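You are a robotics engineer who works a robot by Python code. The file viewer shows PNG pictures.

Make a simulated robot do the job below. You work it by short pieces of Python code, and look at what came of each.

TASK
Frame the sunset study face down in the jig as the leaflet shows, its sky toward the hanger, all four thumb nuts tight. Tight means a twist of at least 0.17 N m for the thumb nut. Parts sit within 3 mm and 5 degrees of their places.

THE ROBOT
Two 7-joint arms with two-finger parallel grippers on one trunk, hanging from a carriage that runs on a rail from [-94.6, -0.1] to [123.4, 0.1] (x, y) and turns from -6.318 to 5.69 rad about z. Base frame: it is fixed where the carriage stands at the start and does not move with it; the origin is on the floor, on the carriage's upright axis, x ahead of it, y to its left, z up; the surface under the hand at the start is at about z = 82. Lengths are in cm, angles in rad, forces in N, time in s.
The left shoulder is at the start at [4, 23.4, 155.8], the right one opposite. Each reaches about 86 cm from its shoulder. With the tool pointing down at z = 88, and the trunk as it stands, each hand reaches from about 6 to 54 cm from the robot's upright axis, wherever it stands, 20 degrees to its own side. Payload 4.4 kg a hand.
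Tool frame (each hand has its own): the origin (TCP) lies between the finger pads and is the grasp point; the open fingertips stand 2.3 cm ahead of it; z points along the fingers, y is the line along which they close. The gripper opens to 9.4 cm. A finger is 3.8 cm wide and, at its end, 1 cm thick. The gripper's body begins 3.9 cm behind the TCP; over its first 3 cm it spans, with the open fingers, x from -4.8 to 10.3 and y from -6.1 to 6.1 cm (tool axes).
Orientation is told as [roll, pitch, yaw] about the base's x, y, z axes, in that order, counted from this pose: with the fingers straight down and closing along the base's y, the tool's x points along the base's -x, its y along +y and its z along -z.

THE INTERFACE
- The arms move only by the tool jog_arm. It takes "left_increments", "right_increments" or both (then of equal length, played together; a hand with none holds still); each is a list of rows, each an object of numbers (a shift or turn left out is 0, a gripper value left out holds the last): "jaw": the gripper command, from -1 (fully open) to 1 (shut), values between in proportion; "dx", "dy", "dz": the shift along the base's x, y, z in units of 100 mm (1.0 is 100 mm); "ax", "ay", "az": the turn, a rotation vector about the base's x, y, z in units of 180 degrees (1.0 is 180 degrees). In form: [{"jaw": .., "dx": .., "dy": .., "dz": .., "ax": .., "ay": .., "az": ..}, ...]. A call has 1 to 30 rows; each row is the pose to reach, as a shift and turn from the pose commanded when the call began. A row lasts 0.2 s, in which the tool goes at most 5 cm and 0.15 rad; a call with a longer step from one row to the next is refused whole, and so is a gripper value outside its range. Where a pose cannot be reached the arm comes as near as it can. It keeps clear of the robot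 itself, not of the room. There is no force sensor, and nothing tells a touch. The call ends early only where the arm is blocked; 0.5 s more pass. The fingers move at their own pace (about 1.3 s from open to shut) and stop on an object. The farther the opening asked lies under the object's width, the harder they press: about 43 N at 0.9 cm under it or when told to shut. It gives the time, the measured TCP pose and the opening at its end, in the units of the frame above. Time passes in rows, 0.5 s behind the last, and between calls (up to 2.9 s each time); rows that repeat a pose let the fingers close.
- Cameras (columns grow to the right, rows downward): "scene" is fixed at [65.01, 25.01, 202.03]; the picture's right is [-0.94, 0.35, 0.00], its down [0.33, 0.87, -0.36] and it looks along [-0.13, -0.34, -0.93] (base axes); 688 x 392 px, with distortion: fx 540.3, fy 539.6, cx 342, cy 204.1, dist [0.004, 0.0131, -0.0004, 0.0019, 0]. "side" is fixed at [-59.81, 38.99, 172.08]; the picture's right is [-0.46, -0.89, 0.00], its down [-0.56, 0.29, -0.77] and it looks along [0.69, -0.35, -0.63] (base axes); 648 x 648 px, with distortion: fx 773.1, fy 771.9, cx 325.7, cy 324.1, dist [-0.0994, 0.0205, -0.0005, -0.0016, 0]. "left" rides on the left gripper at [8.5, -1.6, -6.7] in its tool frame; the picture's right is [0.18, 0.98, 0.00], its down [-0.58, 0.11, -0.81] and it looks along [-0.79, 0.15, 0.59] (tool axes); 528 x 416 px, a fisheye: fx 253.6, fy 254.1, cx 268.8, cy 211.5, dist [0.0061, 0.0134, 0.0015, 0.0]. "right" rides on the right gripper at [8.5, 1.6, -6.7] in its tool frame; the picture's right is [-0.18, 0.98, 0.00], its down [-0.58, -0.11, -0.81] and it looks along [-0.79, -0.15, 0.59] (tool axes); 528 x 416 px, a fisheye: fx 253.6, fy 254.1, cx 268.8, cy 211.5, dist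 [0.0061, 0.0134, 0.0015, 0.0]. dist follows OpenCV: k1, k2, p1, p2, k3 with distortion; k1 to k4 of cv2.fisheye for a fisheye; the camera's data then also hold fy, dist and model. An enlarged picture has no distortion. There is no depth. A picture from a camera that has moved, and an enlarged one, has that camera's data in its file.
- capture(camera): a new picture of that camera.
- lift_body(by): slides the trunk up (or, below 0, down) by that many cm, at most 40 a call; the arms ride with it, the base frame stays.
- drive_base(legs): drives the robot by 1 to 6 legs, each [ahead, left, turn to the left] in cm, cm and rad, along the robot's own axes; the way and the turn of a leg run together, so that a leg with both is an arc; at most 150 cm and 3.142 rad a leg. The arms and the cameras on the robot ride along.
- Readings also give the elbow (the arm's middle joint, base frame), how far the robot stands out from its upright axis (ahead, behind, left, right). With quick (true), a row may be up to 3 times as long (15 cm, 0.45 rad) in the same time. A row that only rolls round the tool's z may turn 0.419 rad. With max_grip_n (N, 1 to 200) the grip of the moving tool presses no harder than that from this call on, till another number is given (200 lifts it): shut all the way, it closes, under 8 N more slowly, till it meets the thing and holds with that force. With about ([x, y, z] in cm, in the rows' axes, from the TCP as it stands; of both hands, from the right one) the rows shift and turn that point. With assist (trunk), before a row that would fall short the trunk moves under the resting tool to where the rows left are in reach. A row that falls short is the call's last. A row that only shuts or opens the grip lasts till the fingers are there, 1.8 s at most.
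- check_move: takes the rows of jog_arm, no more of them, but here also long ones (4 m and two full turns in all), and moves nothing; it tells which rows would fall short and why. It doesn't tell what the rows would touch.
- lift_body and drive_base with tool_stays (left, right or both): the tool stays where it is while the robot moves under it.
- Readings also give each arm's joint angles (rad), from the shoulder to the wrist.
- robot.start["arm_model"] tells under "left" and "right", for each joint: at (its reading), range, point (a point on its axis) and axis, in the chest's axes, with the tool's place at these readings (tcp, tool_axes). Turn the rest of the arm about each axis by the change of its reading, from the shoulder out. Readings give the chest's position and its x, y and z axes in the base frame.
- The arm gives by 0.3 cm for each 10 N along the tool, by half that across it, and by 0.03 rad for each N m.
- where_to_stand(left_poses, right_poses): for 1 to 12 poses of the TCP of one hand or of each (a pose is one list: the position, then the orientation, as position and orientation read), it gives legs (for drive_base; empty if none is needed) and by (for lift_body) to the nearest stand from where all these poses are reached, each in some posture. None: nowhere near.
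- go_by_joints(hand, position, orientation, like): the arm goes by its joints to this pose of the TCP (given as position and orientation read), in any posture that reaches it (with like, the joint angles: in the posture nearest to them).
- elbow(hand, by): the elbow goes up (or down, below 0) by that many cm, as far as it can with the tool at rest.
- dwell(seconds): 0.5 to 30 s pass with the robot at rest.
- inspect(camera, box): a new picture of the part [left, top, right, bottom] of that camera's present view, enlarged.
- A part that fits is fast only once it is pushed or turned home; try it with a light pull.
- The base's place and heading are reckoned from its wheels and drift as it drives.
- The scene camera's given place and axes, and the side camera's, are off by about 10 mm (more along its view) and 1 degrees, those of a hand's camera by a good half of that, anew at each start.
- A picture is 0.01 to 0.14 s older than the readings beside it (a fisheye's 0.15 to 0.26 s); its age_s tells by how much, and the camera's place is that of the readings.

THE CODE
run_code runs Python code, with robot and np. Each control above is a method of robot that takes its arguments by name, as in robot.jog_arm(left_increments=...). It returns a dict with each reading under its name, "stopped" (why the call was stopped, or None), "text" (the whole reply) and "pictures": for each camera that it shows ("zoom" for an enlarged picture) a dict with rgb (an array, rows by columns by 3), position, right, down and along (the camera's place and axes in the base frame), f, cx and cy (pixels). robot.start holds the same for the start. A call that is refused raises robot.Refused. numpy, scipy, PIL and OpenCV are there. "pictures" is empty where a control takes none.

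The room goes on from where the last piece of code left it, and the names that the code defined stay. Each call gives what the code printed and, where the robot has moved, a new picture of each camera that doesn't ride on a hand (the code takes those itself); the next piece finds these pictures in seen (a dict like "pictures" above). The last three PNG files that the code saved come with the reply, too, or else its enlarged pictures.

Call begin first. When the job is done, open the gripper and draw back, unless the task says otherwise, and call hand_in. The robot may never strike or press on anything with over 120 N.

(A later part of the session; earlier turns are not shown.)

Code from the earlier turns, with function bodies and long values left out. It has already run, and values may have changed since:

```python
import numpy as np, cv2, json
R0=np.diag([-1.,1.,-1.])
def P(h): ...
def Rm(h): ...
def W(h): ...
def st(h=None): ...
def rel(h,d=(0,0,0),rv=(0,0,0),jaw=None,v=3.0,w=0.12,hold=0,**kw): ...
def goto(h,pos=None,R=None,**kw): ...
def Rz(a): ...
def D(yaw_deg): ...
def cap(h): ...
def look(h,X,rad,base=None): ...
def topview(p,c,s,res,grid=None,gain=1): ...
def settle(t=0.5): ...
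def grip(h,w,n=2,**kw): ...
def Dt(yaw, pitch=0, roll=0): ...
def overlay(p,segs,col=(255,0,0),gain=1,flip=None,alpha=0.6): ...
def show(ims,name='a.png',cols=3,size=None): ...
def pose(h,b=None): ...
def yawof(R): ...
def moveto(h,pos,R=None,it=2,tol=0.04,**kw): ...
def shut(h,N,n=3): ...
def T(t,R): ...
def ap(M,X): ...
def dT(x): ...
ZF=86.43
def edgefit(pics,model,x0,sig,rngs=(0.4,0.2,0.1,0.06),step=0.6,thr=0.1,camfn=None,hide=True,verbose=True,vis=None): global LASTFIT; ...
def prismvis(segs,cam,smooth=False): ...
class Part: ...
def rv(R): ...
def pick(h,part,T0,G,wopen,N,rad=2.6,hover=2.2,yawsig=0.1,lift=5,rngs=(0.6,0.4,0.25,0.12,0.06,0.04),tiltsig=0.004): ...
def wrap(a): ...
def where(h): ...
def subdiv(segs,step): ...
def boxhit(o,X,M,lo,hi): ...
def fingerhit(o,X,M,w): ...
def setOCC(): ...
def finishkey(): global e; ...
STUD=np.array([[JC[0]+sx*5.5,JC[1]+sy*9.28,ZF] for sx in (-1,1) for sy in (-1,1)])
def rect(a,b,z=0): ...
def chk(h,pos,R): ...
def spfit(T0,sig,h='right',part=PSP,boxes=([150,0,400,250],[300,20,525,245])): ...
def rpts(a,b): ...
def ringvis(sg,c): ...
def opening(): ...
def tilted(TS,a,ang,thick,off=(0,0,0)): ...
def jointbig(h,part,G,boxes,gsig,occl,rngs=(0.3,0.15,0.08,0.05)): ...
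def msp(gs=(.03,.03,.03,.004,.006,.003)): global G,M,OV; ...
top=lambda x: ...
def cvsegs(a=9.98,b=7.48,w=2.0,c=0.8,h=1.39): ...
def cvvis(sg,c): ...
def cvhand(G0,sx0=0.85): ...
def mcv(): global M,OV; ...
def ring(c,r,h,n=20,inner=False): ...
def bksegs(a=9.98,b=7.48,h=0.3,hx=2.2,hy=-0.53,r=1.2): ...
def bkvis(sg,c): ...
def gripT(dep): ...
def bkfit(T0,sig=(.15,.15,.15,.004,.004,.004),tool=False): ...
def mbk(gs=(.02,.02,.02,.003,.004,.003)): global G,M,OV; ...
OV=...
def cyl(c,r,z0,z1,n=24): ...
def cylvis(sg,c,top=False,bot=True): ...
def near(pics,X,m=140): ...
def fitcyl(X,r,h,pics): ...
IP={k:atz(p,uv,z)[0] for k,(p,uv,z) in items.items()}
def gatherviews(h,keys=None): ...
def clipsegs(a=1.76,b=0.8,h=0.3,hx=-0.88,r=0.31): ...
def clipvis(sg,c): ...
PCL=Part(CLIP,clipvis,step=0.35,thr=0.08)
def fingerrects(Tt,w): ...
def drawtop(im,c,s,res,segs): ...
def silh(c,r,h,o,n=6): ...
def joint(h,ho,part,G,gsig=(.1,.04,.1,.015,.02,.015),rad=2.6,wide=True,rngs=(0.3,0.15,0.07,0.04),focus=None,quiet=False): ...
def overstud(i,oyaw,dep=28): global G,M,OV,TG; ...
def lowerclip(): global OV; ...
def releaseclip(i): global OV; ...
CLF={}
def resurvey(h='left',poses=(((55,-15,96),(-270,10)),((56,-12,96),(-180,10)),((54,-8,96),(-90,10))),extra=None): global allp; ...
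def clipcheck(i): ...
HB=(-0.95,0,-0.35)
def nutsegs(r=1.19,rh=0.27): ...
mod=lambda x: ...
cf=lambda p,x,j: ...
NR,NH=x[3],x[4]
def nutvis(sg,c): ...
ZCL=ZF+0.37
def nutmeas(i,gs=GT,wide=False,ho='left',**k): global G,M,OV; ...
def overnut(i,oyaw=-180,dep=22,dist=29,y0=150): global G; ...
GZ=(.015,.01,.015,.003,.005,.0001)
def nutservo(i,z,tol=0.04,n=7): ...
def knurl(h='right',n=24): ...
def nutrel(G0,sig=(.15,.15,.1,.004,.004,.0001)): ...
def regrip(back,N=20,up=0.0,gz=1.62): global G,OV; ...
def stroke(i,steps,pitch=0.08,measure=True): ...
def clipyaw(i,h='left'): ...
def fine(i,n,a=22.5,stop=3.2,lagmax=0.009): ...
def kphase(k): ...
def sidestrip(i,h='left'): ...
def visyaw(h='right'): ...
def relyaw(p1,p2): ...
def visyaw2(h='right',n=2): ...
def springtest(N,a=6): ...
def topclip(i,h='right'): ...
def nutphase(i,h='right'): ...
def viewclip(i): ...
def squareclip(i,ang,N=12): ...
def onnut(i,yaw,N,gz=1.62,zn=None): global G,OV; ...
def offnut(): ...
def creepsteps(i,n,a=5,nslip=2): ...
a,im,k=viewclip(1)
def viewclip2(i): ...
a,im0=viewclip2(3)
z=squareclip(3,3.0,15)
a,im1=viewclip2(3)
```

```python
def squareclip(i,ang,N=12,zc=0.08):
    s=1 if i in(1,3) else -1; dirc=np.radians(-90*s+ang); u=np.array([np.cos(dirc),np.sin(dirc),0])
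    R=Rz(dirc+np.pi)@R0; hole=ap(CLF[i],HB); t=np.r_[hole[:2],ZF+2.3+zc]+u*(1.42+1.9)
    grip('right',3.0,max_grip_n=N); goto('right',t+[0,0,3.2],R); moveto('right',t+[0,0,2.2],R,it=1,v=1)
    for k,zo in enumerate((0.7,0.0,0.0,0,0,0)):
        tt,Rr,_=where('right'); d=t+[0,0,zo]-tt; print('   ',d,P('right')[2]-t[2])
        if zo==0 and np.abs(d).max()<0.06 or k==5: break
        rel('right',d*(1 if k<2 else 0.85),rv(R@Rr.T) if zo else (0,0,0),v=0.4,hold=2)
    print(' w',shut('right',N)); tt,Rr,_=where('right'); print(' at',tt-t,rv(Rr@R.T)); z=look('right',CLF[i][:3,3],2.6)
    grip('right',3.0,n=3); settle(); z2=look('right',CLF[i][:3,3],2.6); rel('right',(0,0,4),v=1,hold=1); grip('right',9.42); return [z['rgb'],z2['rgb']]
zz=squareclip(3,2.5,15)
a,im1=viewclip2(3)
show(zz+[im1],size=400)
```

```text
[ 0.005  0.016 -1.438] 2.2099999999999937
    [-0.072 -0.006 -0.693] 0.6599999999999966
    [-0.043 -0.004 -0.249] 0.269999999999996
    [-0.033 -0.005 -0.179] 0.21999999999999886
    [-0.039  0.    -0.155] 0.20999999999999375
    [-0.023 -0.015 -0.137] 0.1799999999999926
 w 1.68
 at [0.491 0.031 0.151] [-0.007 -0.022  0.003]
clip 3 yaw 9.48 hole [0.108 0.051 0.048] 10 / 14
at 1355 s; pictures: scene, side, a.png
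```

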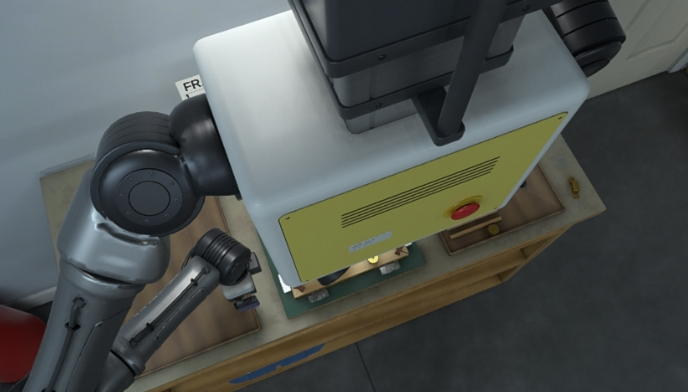

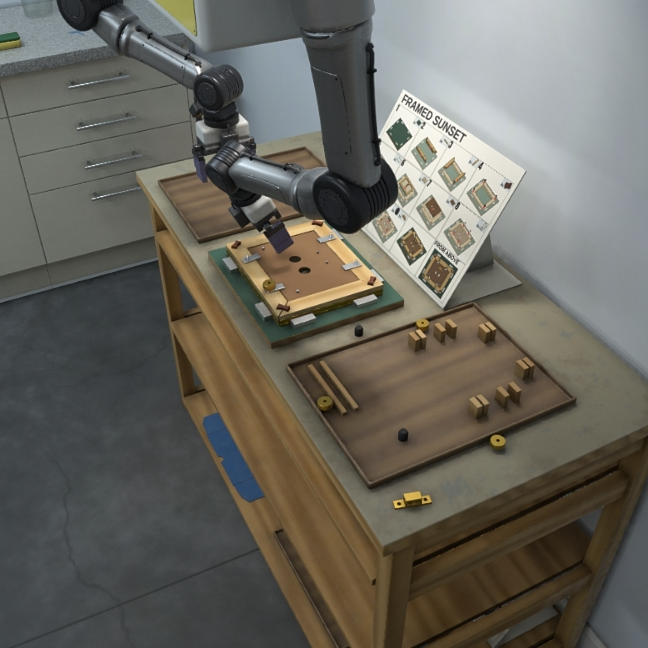

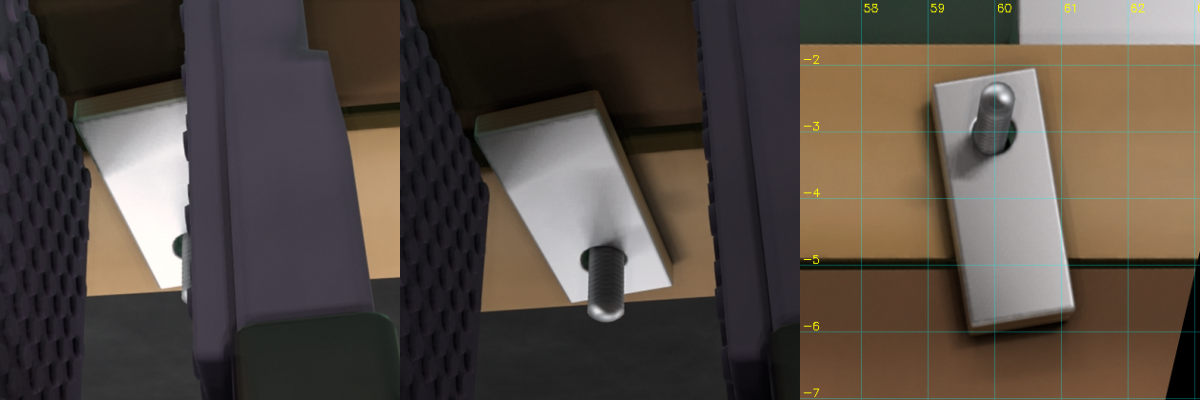

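```python
def squareclip(i,ang,N=12,zc=0.1,off=1.8,wo=3.0):
    s=1 if i in(1,3) else -1; dirc=np.radians(-90*s+ang); u=np.array([np.cos(dirc),np.sin(dirc),0])
    R=Rz(dirc+np.pi)@R0; hole=STUD[i]; t=np.r_[hole[:2],ZF+2.3+zc]+u*off
    grip('right',wo,max_grip_n=N); goto('right',t+[0,0,3.2],R); moveto('right',t+[0,0,2.2],R,it=1,v=1)
    for k,zo in enumerate((0.7,0.0,0.0,0,0)):
        tt,Rr,_=where('right'); d=t+[0,0,zo]-tt; print('   ',d,'%.2f'%(P('right')[2]-t[2]))
        if zo==0 and np.abs(d).max()<0.07 or k==4: break
        if k==2 and d[2]<-0.17: rel('right',(0,0,3),v=1); raise RuntimeError('blocked')
        rel('right',d*(1 if k<2 else 0.85),rv(R@Rr.T) if zo else (0,0,0),v=0.4,hold=2)
    print(' w',shut('right',N)); tt,Rr,_=where('right'); print(' at',tt-t,rv(Rr@R.T))
    grip('right',wo,n=3); settle(); z2=look('right',CLF[i][:3,3],2.6); rel('right',(0,0,4),v=1,hold=1); grip('right',9.42); return [z2['rgb']]
zz=squareclip(3,3.0,12)
R=Rz(np.radians(-87)); CLF[3]=T(np.r_[STUD[3][:2],ap(CLF[3],HB)[2]]-R@np.array(HB),R)
a,im1=viewclip2(3)
show(zz+[im1],size=400)
```

```text
[ 0.071 -0.097 -1.555] 2.28
    [ 0.061  0.087 -0.664] 0.69
    [-0.032 -0.089 -0.037] -0.15
    [-0.085  0.062  0.082] -0.04
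    [-0.002 -0.021 -0.027] 0.08
 w 1.54
 at [ 0.056 -0.017  0.016] [0.004 0.003 0.001]
clip 3 yaw 3.11 hole [0.004 0.032 0.051] 15 / 15
at 1376 s; pictures: scene, side, a.png
```

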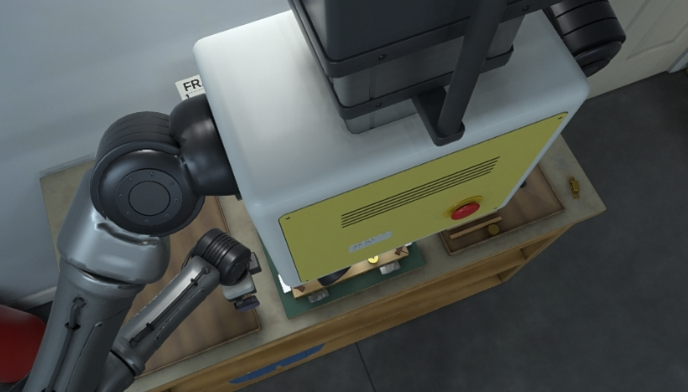

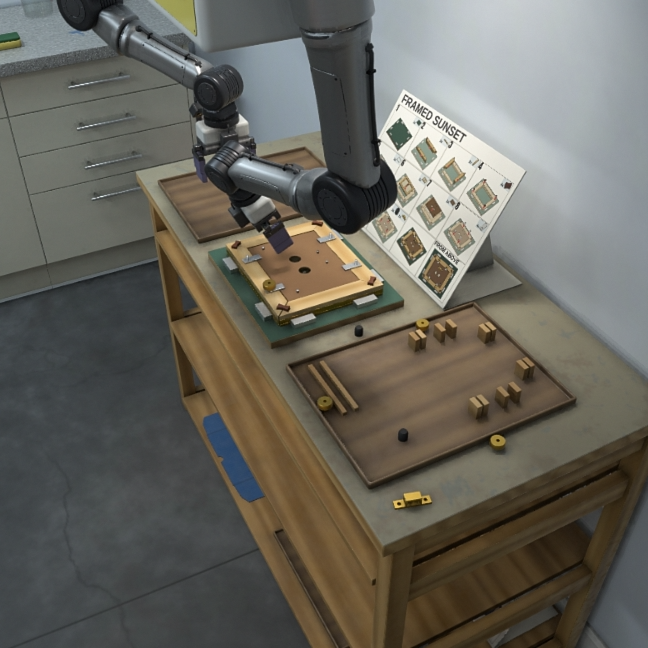

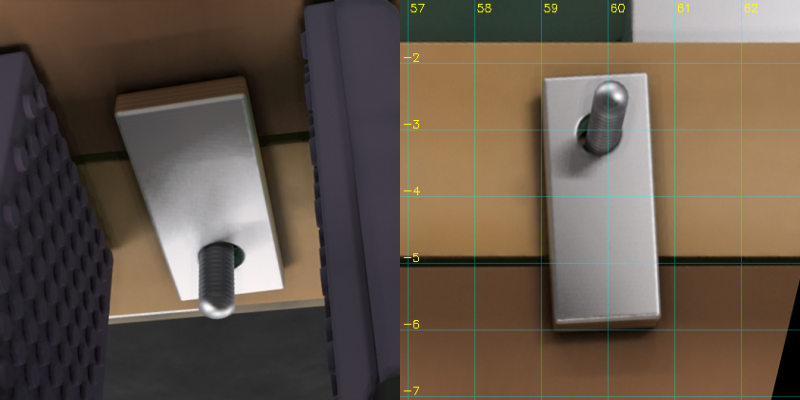

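```python
goto('right',(57,-12,95),D(0)); goto('right',(58,-15,95),D(-80))
ims=[]
for i in (2,0):
    a,im0=viewclip2(i)
    zz=squareclip(i,3.0,12)
    R=Rz(np.radians(93)); CLF[i]=T(np.r_[STUD[i][:2],ap(CLF[i],HB)[2]]-R@np.array(HB),R)
    a,im1=viewclip2(i); ims+=[im1]
show(ims,size=400); st()
```

```text
clip 2 yaw -0.20 hole [-0.033 -0.001  0.044] 15 / 15
    [ 0.072  0.011 -1.423] 2.15
    [ 0.069  0.029 -0.758] 0.89
    [-0.082  0.065 -0.042] 0.03
    [-0.098  0.045  0.069] -0.18
    [0.059 0.015 0.005] 0.00
 w 1.55
 at [-0.041 -0.015 -0.012] [-0.    -0.006 -0.001]
clip 2 yaw 3.09 hole [-0.013 -0.039  0.048] 15 / 15
clip 0 yaw 0.27 hole [0.034 0.001 0.035] 15 / 15
    [ 0.022  0.021 -1.421] 2.03
    [ 0.151 -0.054 -0.701] 0.64
    [-0.055  0.049  0.052] 0.05
 w 1.51
 at [ 0.058 -0.052 -0.023] [ 0.001 -0.001  0.006]
clip 0 yaw 3.23 hole [0.098 0.013 0.038] 15 / 15
left [76.27 -5.79 99.94] [ 0.     0.001 -3.142] w 9.37 elb [101.02, 11.38, 129.13] q [-0.658, 0.787, -0.686, 2.236, 0.045, -1.26, -0.593]
right [ 48.66 -16.71  93.07] [-0.005  0.428 -1.577] w 9.4 elb [24.53, -3.03, 115.43] q [-0.086, 0.178, -0.86, 1.625, 0.375, -1.717, 0.873]
 base [52.33, 0.01, -1.572] out [30.1, 18.6, 56.7, 35.2] chest [52.35, 0.06, 152.75] t 1426.6
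at 1427 s; pictures: scene, side, a.png
```

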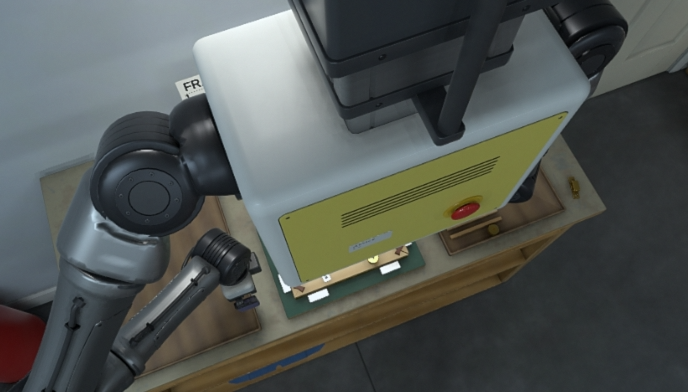

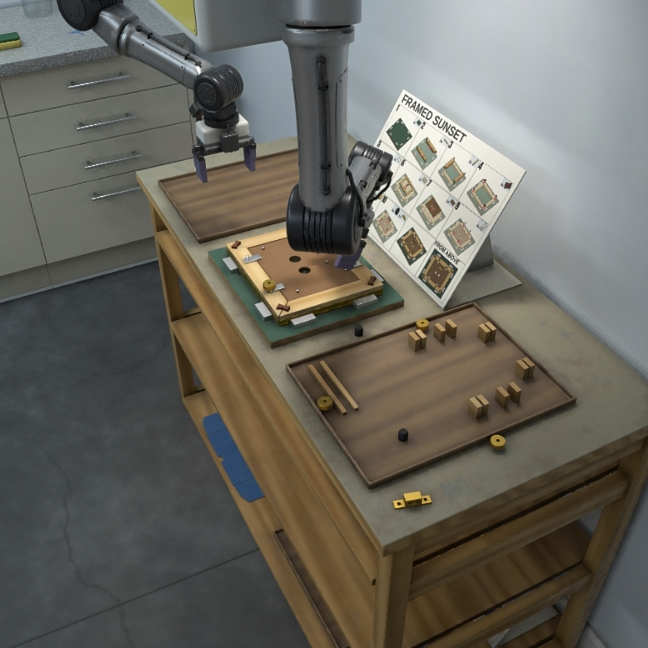

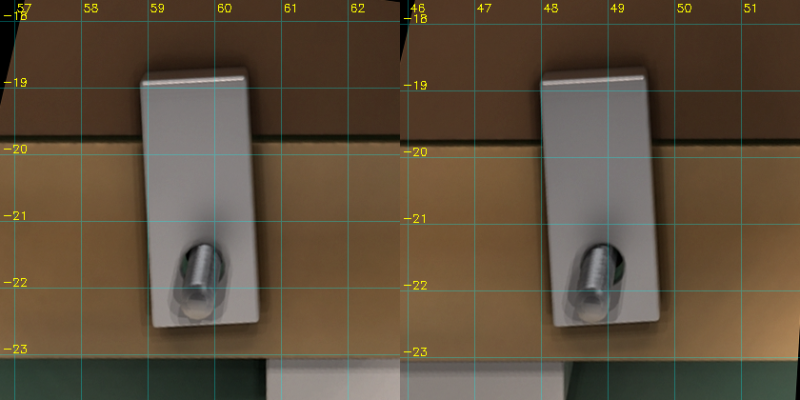

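```python
goto('right',(36,-20,96),D(-90)); goto('right',(33,-25,93),D(-180)); settle()
b=cap('right'); z=look('right',(30.1,-25.45,83.9),6,b)
im=topview(z,np.array([30.1,-25.45,83.4]),6,45,1,1.3)
show([b['rgb'],im]); st()
goto('right',(28,-20,96),D(-180))
goto('left',(66,-10,98),D(-225))
resurvey()
ov=[clipcheck(i) for i in (0,2,3)]
print(IP)
```

```text
left [76.06 -5.88 99.96] [ 0.     0.001 -3.142] w 9.37 elb [100.86, 11.04, 128.97] q [-0.658, 0.787, -0.686, 2.238, 0.045, -1.26, -0.593]
right [ 32.88 -25.04  92.94] [0.004 0.002 3.14 ] w 9.4 elb [24.38, 6.07, 116.53] q [-0.346, 0.141, -0.246, 1.806, 0.047, -1.431, 1.847]
 base [52.33, 0.01, -1.572] out [31.1, 18.6, 56.7, 34.2] chest [52.23, 0.09, 152.71] t 1431.8
inl 819 / 837
far [ -0.012 -10.96   86.413] yaw 0.0001
near [ 0.099 10.902 86.413] yaw 3.1379
mx [-13.447  -0.063  86.413] yaw -1.5704
px [13.452 -0.103 86.413] yaw 1.5704
[ 48.838 -21.611  48.943  -3.138  59.848 -21.609  59.953  -3.179]
clip 0 (array([0.044, 0.029, 0.042]), array([-0.   , -0.008,  0.051])) 2 75 / 112
clip 2 (array([-0.007, -0.064,  0.011]), array([-0.002,  0.015,  0.05 ])) 4 174 / 219
clip 3 (array([-0.043,  0.051,  0.055]), array([0.   , 0.004, 0.046])) 3 134 / 163
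{'cA': array([34.019,  2.199, 82.45 ]), 'cB': array([ 28.161, -14.884,  82.92 ]), 'cC': array([ 21.064, -15.345,  82.92 ]), 'cD': array([  3.678, -31.208,  83.3  ]), 'n1': array([ 30.115, -25.453,  84.   ]), 'n2': array([20.137, -0.13 , 84.2  ]), 'n3': array([  0.327, -20.607,  83.55 ]), 'n4': array([ -4.111, -11.22 ,  83.55 ]), 'b1': array([ 34.591, -14.553,  83.75 ]), 'b2': array([ 8.33, -8.03, 84.2 ]), 'h': array([-3.219, -2.927, 83.6  ])}
at 1444 s; pictures: scene, side, a.png
```

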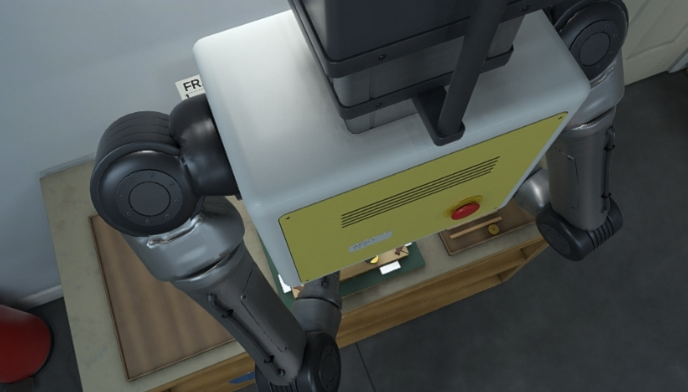

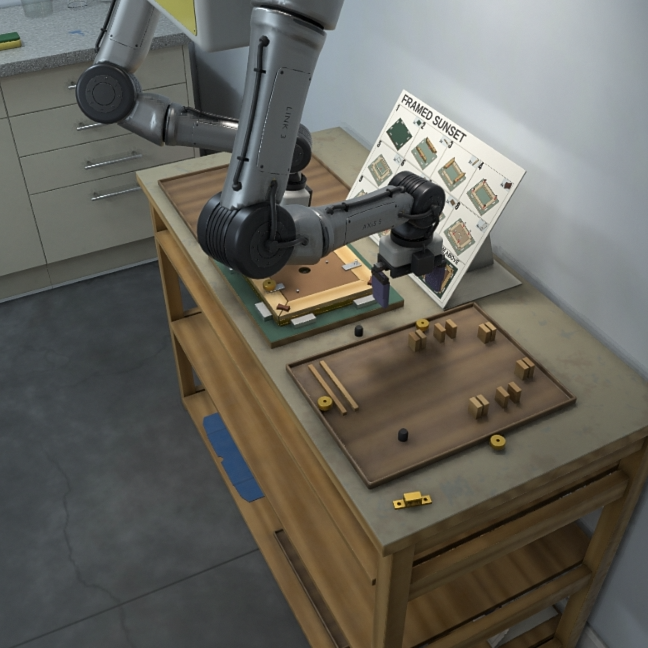

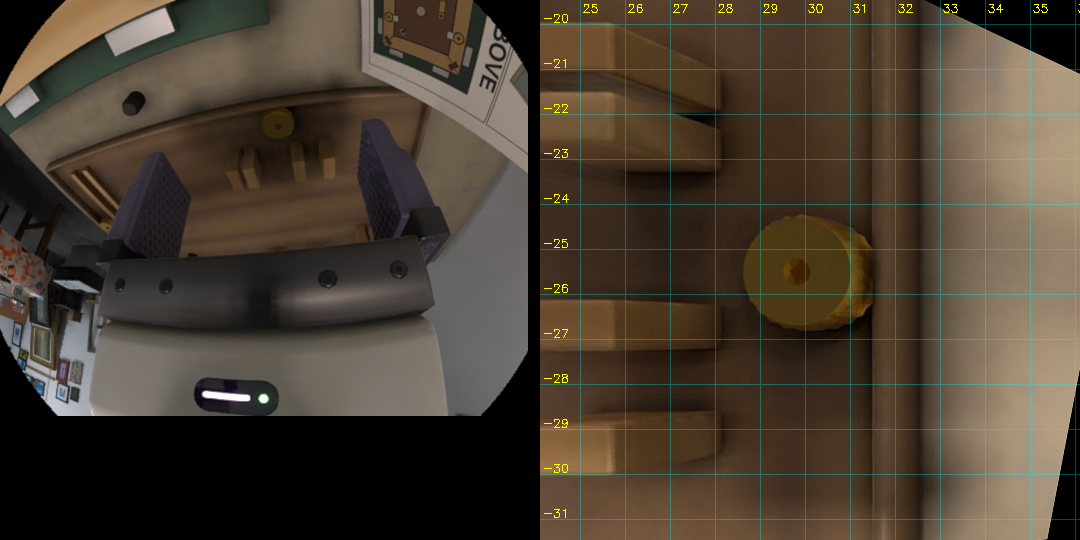

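```python
goto('left',(66,-10,99),D(-180)); goto('left',(74,-16,100),D(-180))
PN=Part(nutsegs(NR,NH),step=0.35,thr=0.05)
goto('right',(30.1,-25.45,92),D(-180))
G,ov=pick('right',PN,T((30.1,-25.45,83.98),Rz(np.pi)),T((0,0,1.8),R0),3.8,20,yawsig=0.001,lift=7)
show(ov,size=350); st()
```

```text
pre [ 30.01  -25.483  84.028] [-0.003  0.001 -3.142] 35 / 36
 d [ 0.247 -0.036 -0.457] [0.002 0.002 0.   ] 36 / 36
 d [-0.056  0.108  0.068] [-0.008 -0.005 -0.001] 35 / 36
 d [ 0.049  0.005 -0.046] [-0.007 -0.004  0.001] 35 / 36
 w 2.33
 w 2.33
 in hand [0.016 0.029 1.861] [-0.007  0.015  0.   ] 27 / 27
left [ 74.07 -16.06 100.08] [-0.004  0.003  3.14 ] w 9.37 elb [99.15, 3.7, 123.99] q [-0.33, 0.723, -0.744, 2.175, 0.246, -1.429, -0.644]
right [ 30.26 -25.38  92.81] [-0.007 -0.003  3.142] w 2.33 elb [22.75, 5.03, 116.79] q [-0.335, 0.185, -0.213, 1.794, 0.099, -1.436, 1.82]
 base [52.33, 0.01, -1.572] out [30.4, 11.9, 54.7, 36.0] chest [52.31, -0.05, 152.64] t 1462.3
at 1462 s; pictures: scene, side, a.png
```

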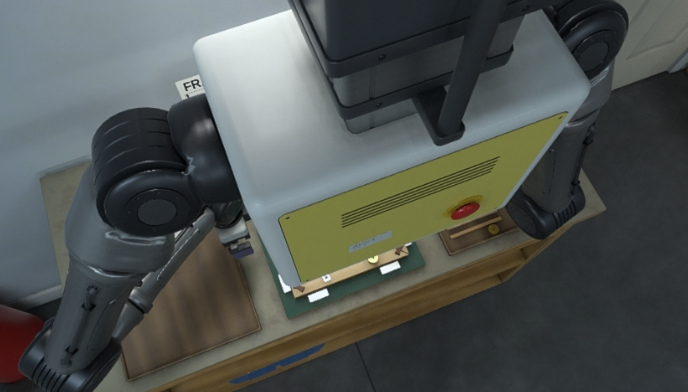

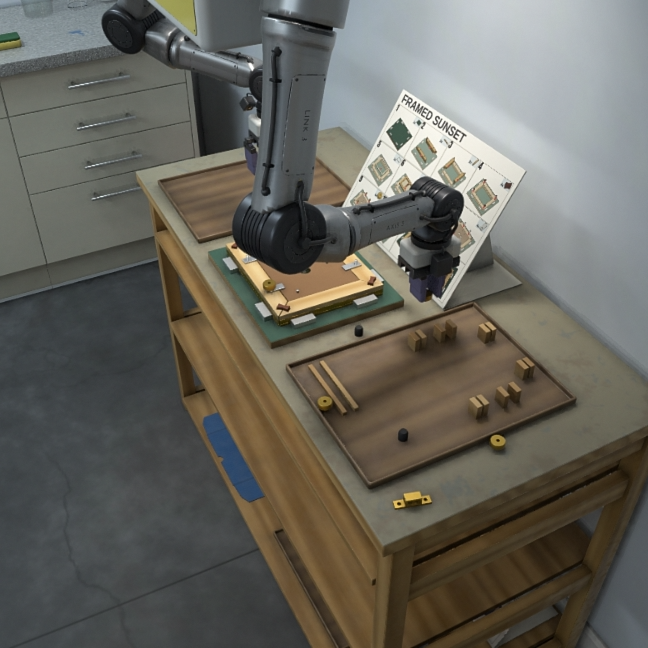

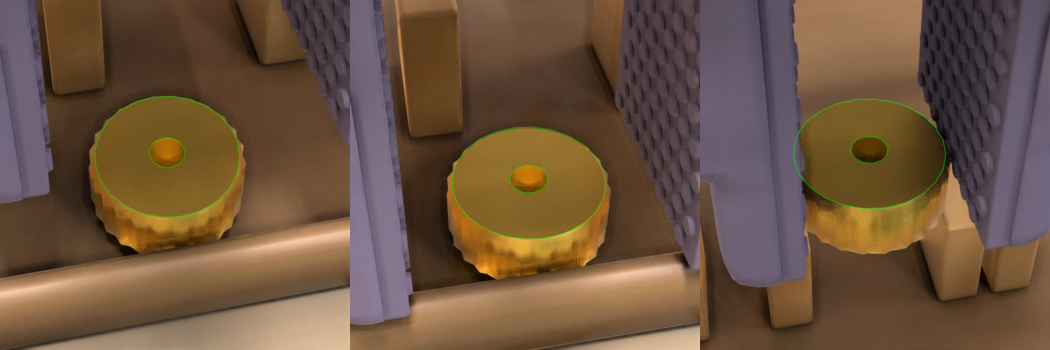

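```python
goto('right',(38,-20,95.5),D(-90)); goto('right',(46,-20,95.5),D(0))
o=overnut(0,y0=90)
show(o[-2:]+OV[-2:],size=330); st()
```

```text
obs [ 65.092 -19.195  96.968]
  e [0.034 0.022 1.647] tilt [0.005 0.01 ] G [-0.012  0.016  1.905] yaw 1 q7 -0.25 w 2.33 493 / 682
  e [-0.004  0.051  1.989] tilt [-0.007  0.004] G [-0.018  0.018  1.906] yaw 91 q7 -1.46 w 2.33 427 / 602
left [ 65.08 -19.23  97.03] [ 0.002 -0.452 -3.138] w 9.37 elb [95.64, 1.68, 121.29] q [-0.243, 0.611, -0.764, 1.977, 0.574, -1.038, -0.824]
right [ 48.98 -21.61  92.13] [-0.004 -0.007  1.58 ] w 2.33 elb [19.22, -23.84, 121.98] q [0.6, 0.34, -1.866, 1.674, 0.517, -1.215, -1.457]
 base [52.33, 0.01, -1.572] out [33.3, 9.4, 51.2, 40.3] chest [52.3, -0.05, 152.6] t 1475.2
at 1475 s; pictures: scene, side, a.png
```

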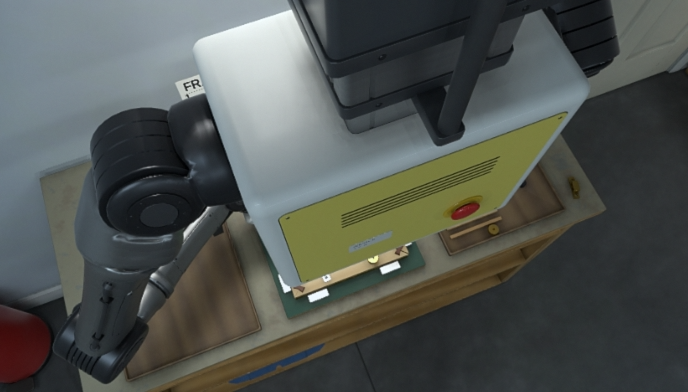

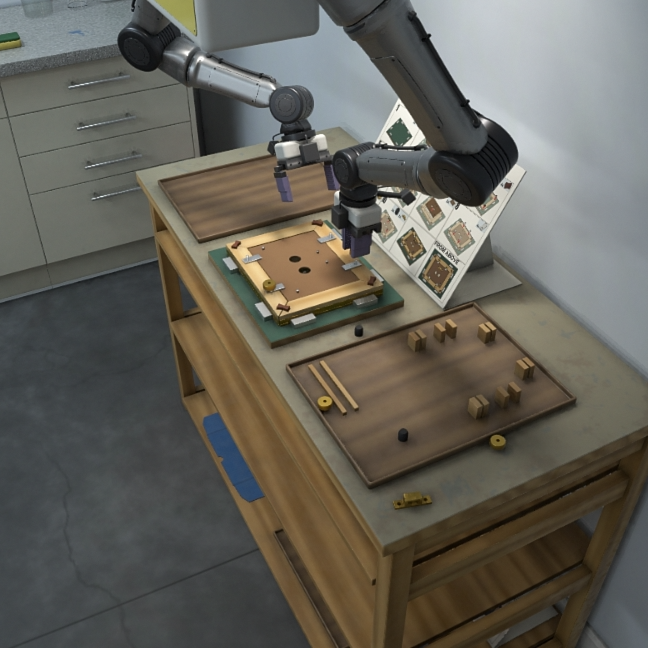

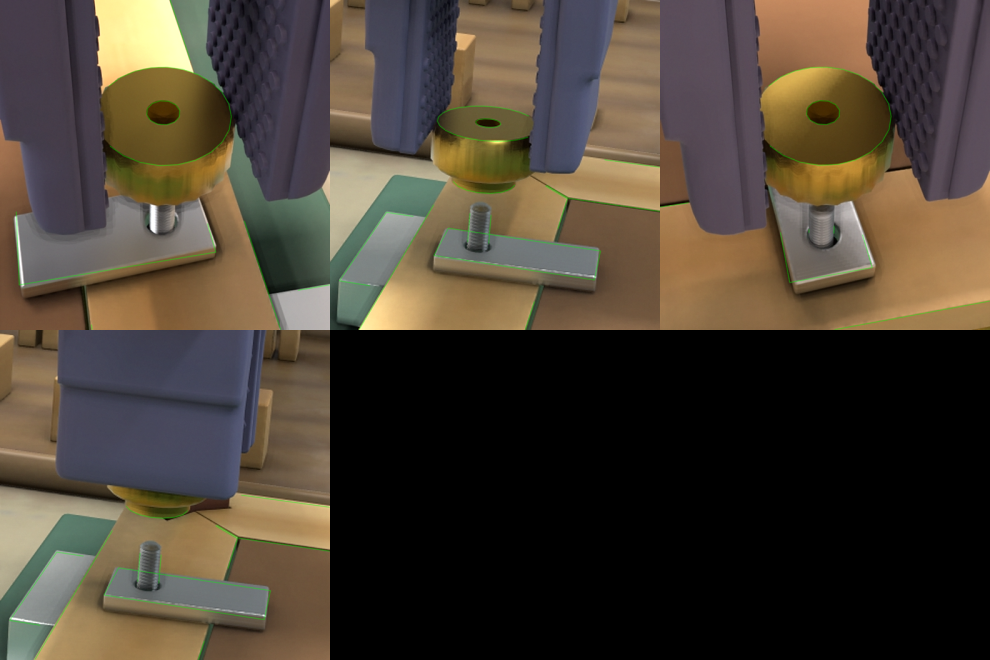

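```python
e=nutservo(0,1.25)
def slideon(i):
    for zt in (0.75,0.35):
        e,_=nutmeas(i,GZ); d=np.array([-e[0]*0.5*(abs(e[0])>0.04),-e[1]*0.5*(abs(e[1])>0.04),zt-e[2]]); rel('right',d,v=0.25,hold=2)
    return nutmeas(i,GZ)[0]
e=slideon(0)
show(OV[-2:],size=400)
```

```text
e [-0.003  0.1    1.945] tilt [-0.007  0.004] G [-0.02   0.018  1.905] yaw 91 q7 -1.46 w 2.33 97 / 107
  e [-0.015  0.069  1.253] tilt [-0.007  0.004] G [-0.02   0.018  1.904] yaw 90 q7 -1.46 w 2.33 94 / 101
  e [ 0.115 -0.071  1.303] tilt [-0.005  0.004] G [-0.021  0.018  1.905] yaw 90 q7 -1.46 w 2.33 94 / 101
  e [-0.072 -0.083  1.241] tilt [-0.007  0.004] G [-0.02   0.018  1.904] yaw 90 q7 -1.46 w 2.33 96 / 102
  e [-0.045  0.17   1.446] tilt [-0.004  0.005] G [-0.02   0.019  1.902] yaw 90 q7 -1.46 w 2.33 95 / 102
  e [ 0.095 -0.106  1.12 ] tilt [-0.005  0.005] G [-0.02   0.019  1.903] yaw 90 q7 -1.47 w 2.33 91 / 98
  e [-0.038 -0.048  1.179] tilt [-0.004  0.005] G [-0.022  0.018  1.907] yaw 90 q7 -1.46 w 2.33 92 / 101
  e [-0.044 -0.069  1.173] tilt [-0.005  0.005] G [-0.026  0.017  1.91 ] yaw 90 q7 -1.46 w 2.33 93 / 101
  e [ 0.058 -0.178  0.961] tilt [-0.006  0.005] G [-0.022  0.018  1.906] yaw 90 q7 -1.47 w 2.33 83 / 86
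  e [ 0.047 -0.156  0.498] tilt [-0.006  0.002] G [-0.018  0.02   1.907] yaw 90 q7 -1.47 w 2.33 73 / 76
at 1482 s; pictures: scene, side, a.png
```

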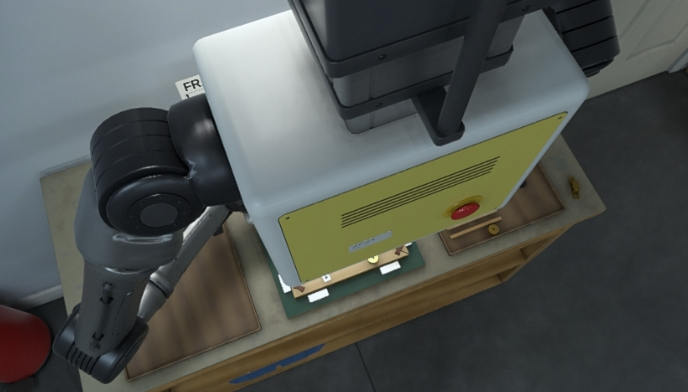

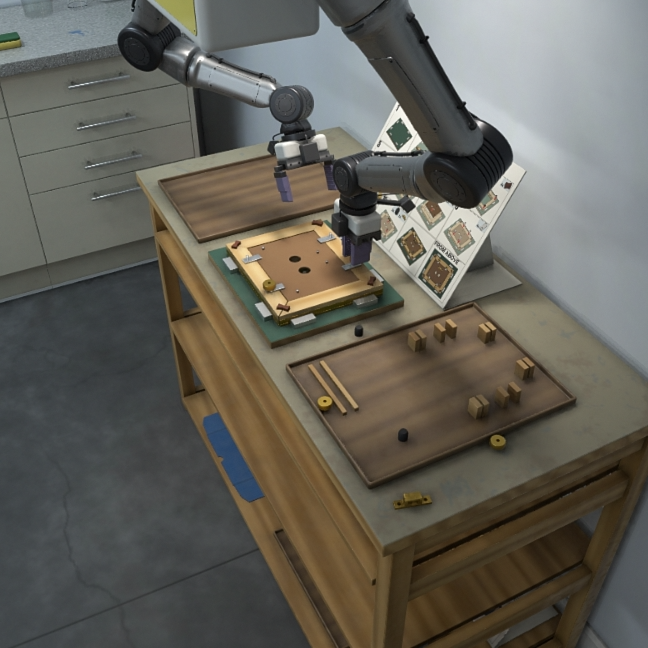

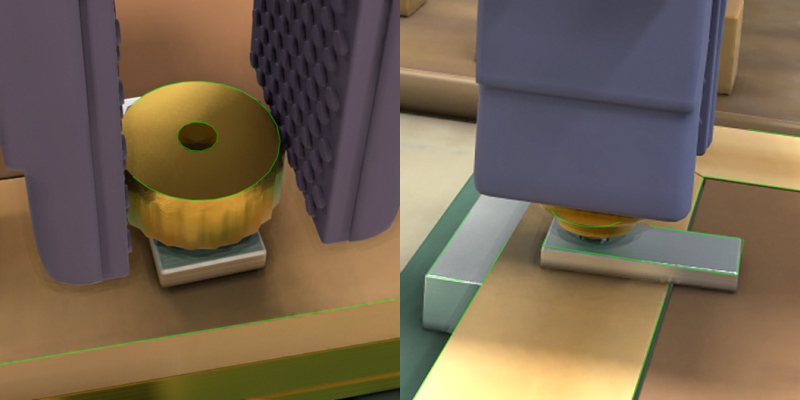

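```python
rel('right',(-0.03,0.1,-0.2),v=0.25,hold=2); e,_=nutmeas(0,GZ)
rel('right',(0,0,-0.2),v=0.25,hold=2); e,_=nutmeas(0,GZ)
stroke(0,[90])
show(OV[-2:],size=400)
```

```text
e [ 0.088 -0.044  0.322] tilt [-0.006  0.001] G [-0.029  0.018  1.902] yaw 90 q7 -1.47 w 2.33 69 / 75
  e [ 0.033  0.096 -0.026] tilt [-0.007  0.002] G [-0.036  0.018  1.9  ] yaw 90 q7 -1.47 w 2.33 40 / 48
   phase -0.6 amp 0.4
code102:9: RuntimeWarning: All-NaN slice encountered
  ok=np.isfinite(pos); pos[~ok]=np.nanmedian(pos); pos=np.clip(pos-gaussian_filter(pos,30),-3,3); a=np.linspace(-50,50,400)[90:390]; w=np.hanning(300)**0.5*ok
   turn 90 phase nan amp nan slip nan
  e [0.187 0.004 0.025] tilt [0.003 0.005] G [-0.047  0.019  1.902] yaw 0 q7 -0.27 w 2.33 54 / 67
at 1487 s; pictures: scene, side, b.png, a.png
```

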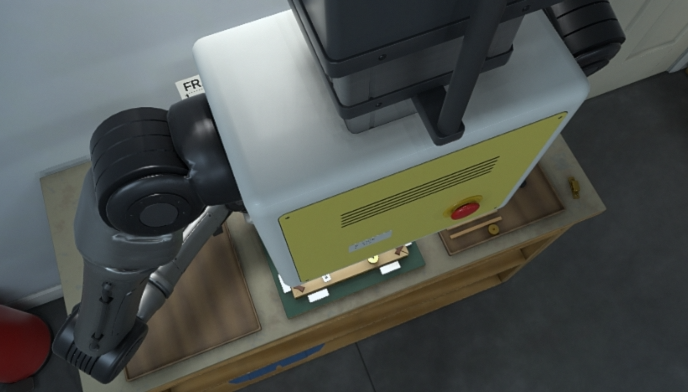

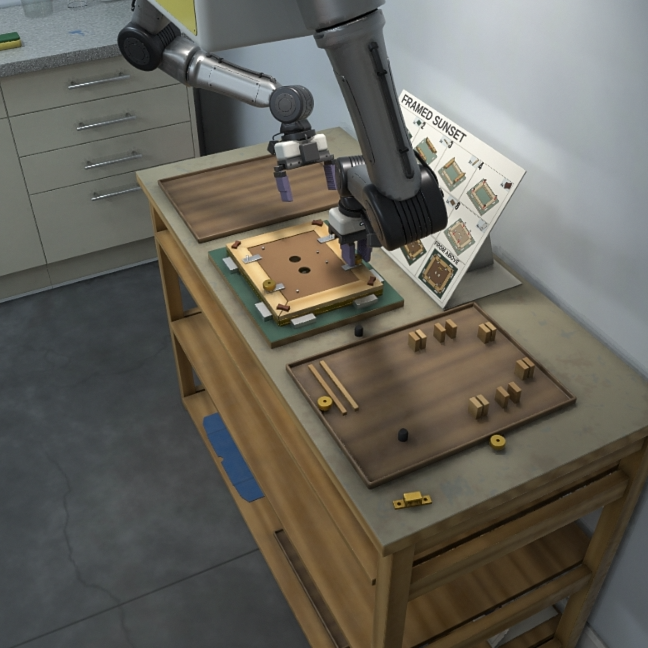

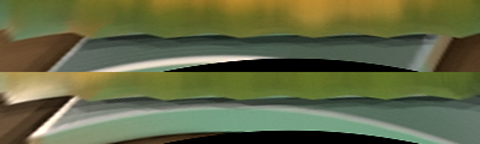

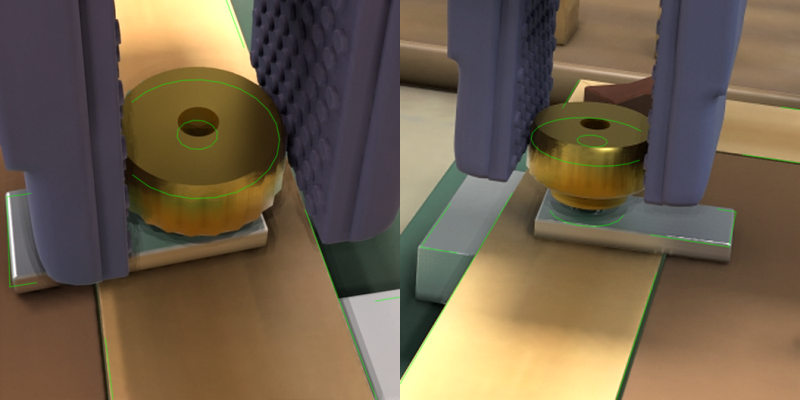

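```python
G,_,o=nutrel(T((-0.05,0.02,1.6),R0)); print(G[:3,3],LASTFIT['inl'],LASTFIT['n'])
GN=(.03,.02,.04,.003,.003,.0001)
e,_=nutmeas(0,GN)
rel('right',(-0.6*e[0],-0.6*e[1],-0.08),v=0.25,hold=1)
for a in (90,90):
    rel('right',(0,0,-0.08*a/360),(0,0,-np.radians(a)),w=0.12,hold=2); e,_=nutmeas(0,GN)
show(OV[-2:],size=400); st()
```

```text
[-0.032  0.011  1.629] 27 27
  e [0.153 0.026 0.346] tilt [-0.003 -0.004] G [-0.043  0.008  1.642] yaw 0 q7 -0.27 w 2.33 100 / 107
  e [ 0.024 -0.003  0.262] tilt [-0.006  0.002] G [-0.073  0.006  1.586] yaw -89 q7 0.87 w 2.33 66 / 75
  e [-0.018  0.062  0.062] tilt [-0.002  0.004] G [-0.086  0.003  1.556] yaw -180 q7 1.96 w 2.33 60 / 70
left [ 65.17 -19.29  97.05] [ 0.002 -0.452 -3.138] w 9.37 elb [95.66, 1.7, 121.2] q [-0.244, 0.613, -0.764, 1.977, 0.576, -1.038, -0.826]
right [ 48.89 -21.64  89.93] [ 0.002 -0.004 -3.134] w 2.33 elb [36.21, 6.69, 117.41] q [-0.37, -0.171, -0.384, 1.593, -0.3, -1.312, 1.955]
 base [52.33, 0.01, -1.572] out [27.1, 14.1, 51.3, 30.0] chest [52.31, -0.05, 152.64] t 1494.1
at 1494 s; pictures: scene, side, a.png
```

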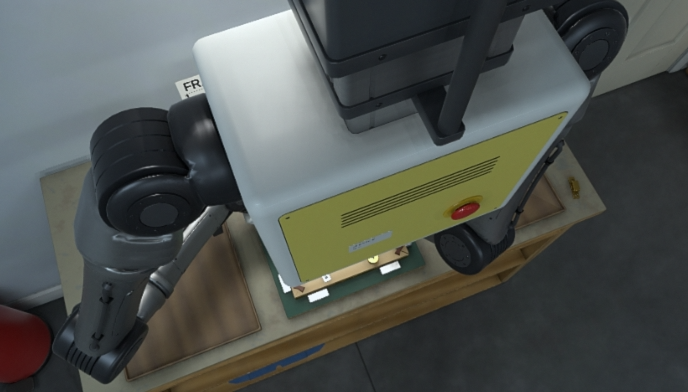

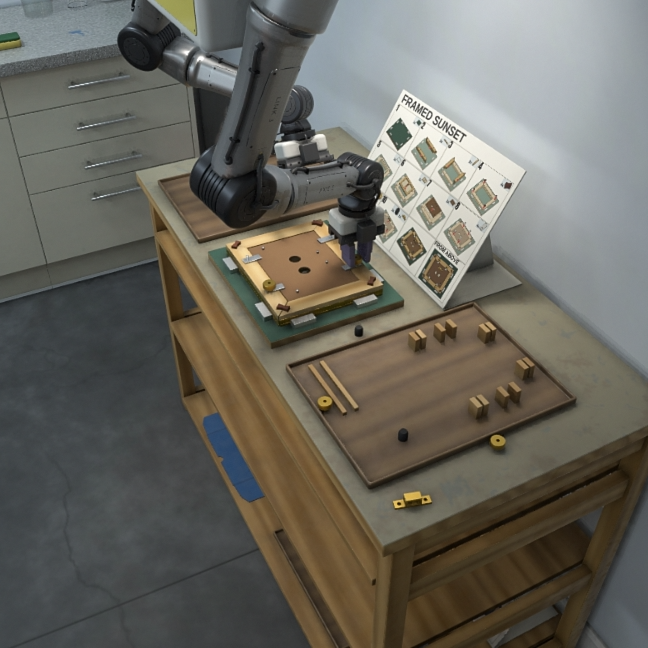

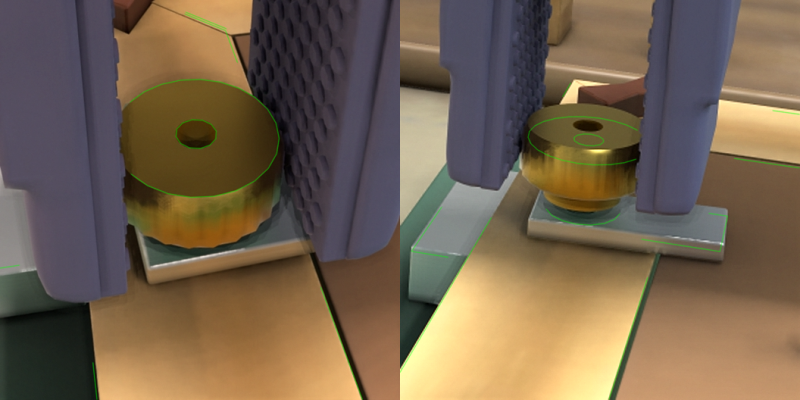

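```python
def gap(i,h='left'):
    c=np.r_[STUD[i][:2],ZCL]; z=look(h,c+[0,0.8*(1 if i in(0,2) else -1),0.6],2.9); tr,Rr=pose('right'); Tt=T(tr,Rr); o=z['position']
    Pc,pi=subdiv(PCL.segs[:8],0.3); Tc=CLF[i]; Nn=T(c,np.eye(3))
    top=np.concatenate([ring((0,0),NR,0,24)[:24],ring((0,0),NH,0,12)[:12]]); 
    def mod(x):
        A=ap(Tc@dT(np.r_[0,0,0,0,0,x[3]]),Pc); B=top*[1,1,0]+c+[x[5],x[6],1.4+x[4]]
        return np.concatenate([A,B])+x[:3]
    def vis(p,x):
        Pw=mod(x); v=np.r_[prismvis(ap(Tc,PCL.segs[:12]),o)[:8][pi],np.ones(36,bool)]; n=len(Pc)
        for k in (0,1):
            v&=~fingerhit(o,Pw[:,k],Tt,W('right'))
            v[:n]&=~boxhit(o,Pw[:n,k],Nn,(-1.2,-1.2,0.3),(1.2,1.2,1.8))&~boxhit(o,Pw[:n,k],Nn,(-.72,-.72,0),(.72,.72,.6))
        return v
    x=edgefit([z],mod,np.array([0,0,0,0,GAP.get(i,0.2),0,0.]),[.1,.2,.2,.1,.2,.02,.1],vis=vis,step=99,thr=0.06,rngs=(0.3,0.15,0.07,0.04),verbose=False)
    GAP[i]=x[4]; M=Tc@dT(np.r_[0,0,0,0,0,x[3]]); cy=np.degrees(wrap(np.arctan2(M[1,0],M[0,0])-np.radians(90 if i in (0,2) else -90)))
    print('   gap %.3f clip %.1f'%(x[4],cy),x[[0,1,2,5,6]],LASTFIT['inl'],'/',LASTFIT['n']); return overlay(z,mod(x)[vis(z,x)],col=(0,255,0),gain=1.3)
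GAP={0:0.26}
ovs=[gap(0)]
def turn(a,w=0.12): return rel('right',(0,0,-0.08*a/360),(0,0,-np.radians(a)),w=w,hold=2)
for s in range(2):
    regrip(270,20)
    turn(90); gap(0); print(W('right'),kphase(knurl())); turn(180); print(W('right'),kphase(knurl())); ovs.append(gap(0))
show(ovs,size=350); st()
```

```text
gap 0.250 clip 3.1 [-0.036 -0.078  0.192 -0.001  0.005] 48 / 49
 regrip [ 0.015  0.009 -0.05 ] G [0.012 0.01  1.561] w 2.33 elbow [19.93, -23.34, 121.73]
   gap 0.557 clip 2.1 [ 0.007 -0.117 -0.058 -0.002  0.023] 47 / 50
2.33 (np.float64(0.2164677247712408), np.float64(1.3901486215643077))
2.33 (np.float64(-0.2545044463597087), np.float64(1.4606516195757249))
   gap 0.187 clip 2.7 [-0.044 -0.08   0.209  0.001  0.009] 51 / 52
 regrip [-0.052 -0.004  0.004] G [-0.05   0.011  1.611] w 2.36 elbow [20.12, -23.38, 121.81]
   gap 0.164 clip 2.9 [-0.052 -0.127  0.216 -0.001  0.011] 50 / 51
2.36 (np.float64(-0.3093728762755454), np.float64(1.4197572460390941))
2.33 (np.float64(-0.3690343995698921), np.float64(1.4578425568652509))
   gap 0.120 clip 2.5 [-0.054 -0.097  0.233 -0.001  0.015] 53 / 53
left [ 65.16 -19.28  97.05] [ 0.002 -0.452 -3.138] w 9.37 elb [95.7, 1.61, 121.22] q [-0.244, 0.613, -0.764, 1.977, 0.576, -1.038, -0.826]
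right [ 48.87 -21.71  89.95] [-0.001 -0.003 -3.137] w 2.33 elb [36.37, 6.32, 117.29] q [-0.367, -0.168, -0.384, 1.593, -0.295, -1.316, 1.955]
 base [52.33, 0.01, -1.572] out [27.1, 14.0, 51.3, 30.0] chest [52.47, 0.07, 152.62] t 1538.6
at 1539 s; pictures: scene, side, a.png
```

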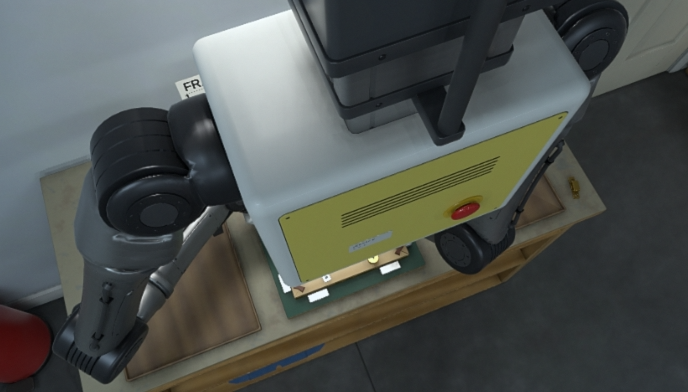

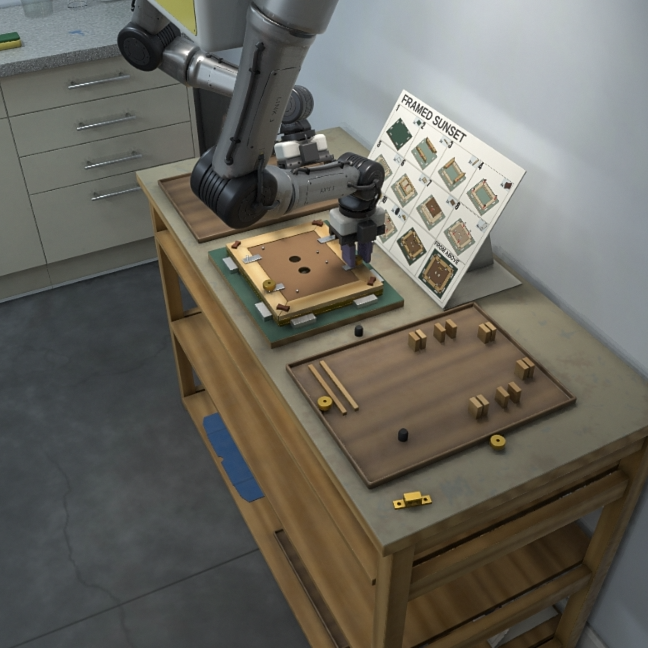

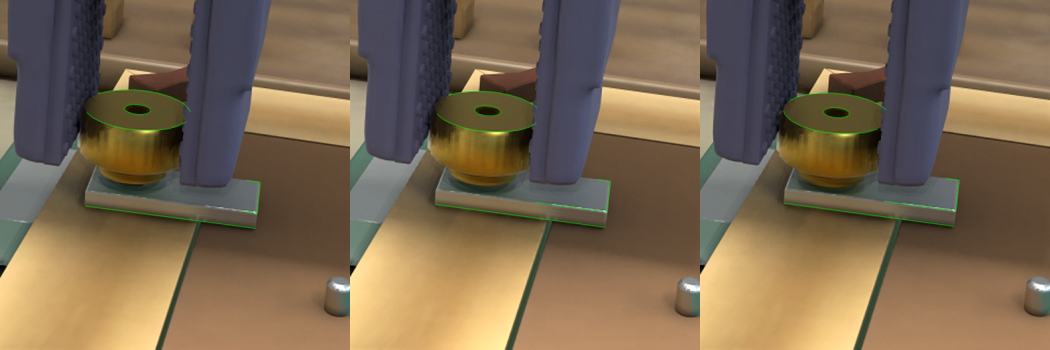

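```python
ovs=[]
regrip(270,20)
turn(90); gap(0); print(W('right'),kphase(knurl())); turn(180); print(W('right'),kphase(knurl())); ovs.append(gap(0))
regrip(270,25)
for a in (90,90,45,45):
    turn(a); print(a,W('right'),kphase(knurl())); 
    if abs(np.sin(yawof(Rm('right'))))<0.3: ovs.append(gap(0))
show(ovs,size=350); st()
```

```text
regrip [-0.029  0.046  0.092] G [-0.028  0.01   1.704] w 2.36 elbow [20.17, -23.36, 121.8]
   gap 0.183 clip 2.4 [ 0.028 -0.082 -0.013  0.    -0.106] 30 / 34
2.36 (np.float64(-0.6038029869221049), np.float64(1.3907004223991022))
2.34 (np.float64(-0.8567136085986075), np.float64(1.4157413199141975))
   gap 0.060 clip 2.8 [-0.045 -0.11   0.268  0.     0.013] 51 / 52
 regrip [0.043 0.039 0.035] G [-0.011  0.023  1.624] w 2.34 elbow [20.02, -23.62, 121.84]
90 2.34 (np.float64(-0.6218496641420969), np.float64(1.3757726112412767))
   gap 0.050 clip 2.9 [-0.041 -0.119  0.203 -0.001  0.019] 54 / 54
90 2.34 (np.float64(-0.6804002012008575), np.float64(1.7597264554970435))
45 2.34 (np.float64(-0.6863397862221271), np.float64(1.44019780111517))
45 2.34 (np.float64(-0.5433997753658218), np.float64(1.3680917886466695))
   gap 0.049 clip 6.3 [-0.049 -0.098  0.187 -0.001  0.017] 46 / 49
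left [ 65.17 -19.28  97.05] [ 0.002 -0.452 -3.138] w 9.37 elb [95.9, 1.42, 121.12] q [-0.244, 0.613, -0.764, 1.977, 0.576, -1.038, -0.824]
right [ 48.73 -21.58  89.94] [-0.002 -0.002 -3.138] w 2.34 elb [36.39, 6.58, 117.37] q [-0.367, -0.164, -0.387, 1.592, -0.291, -1.316, 1.96]
 base [52.33, 0.01, -1.572] out [27.1, 14.0, 51.3, 30.0] chest [52.41, 0.12, 152.56] t 1582.9
at 1583 s; pictures: scene, side, a.png
```

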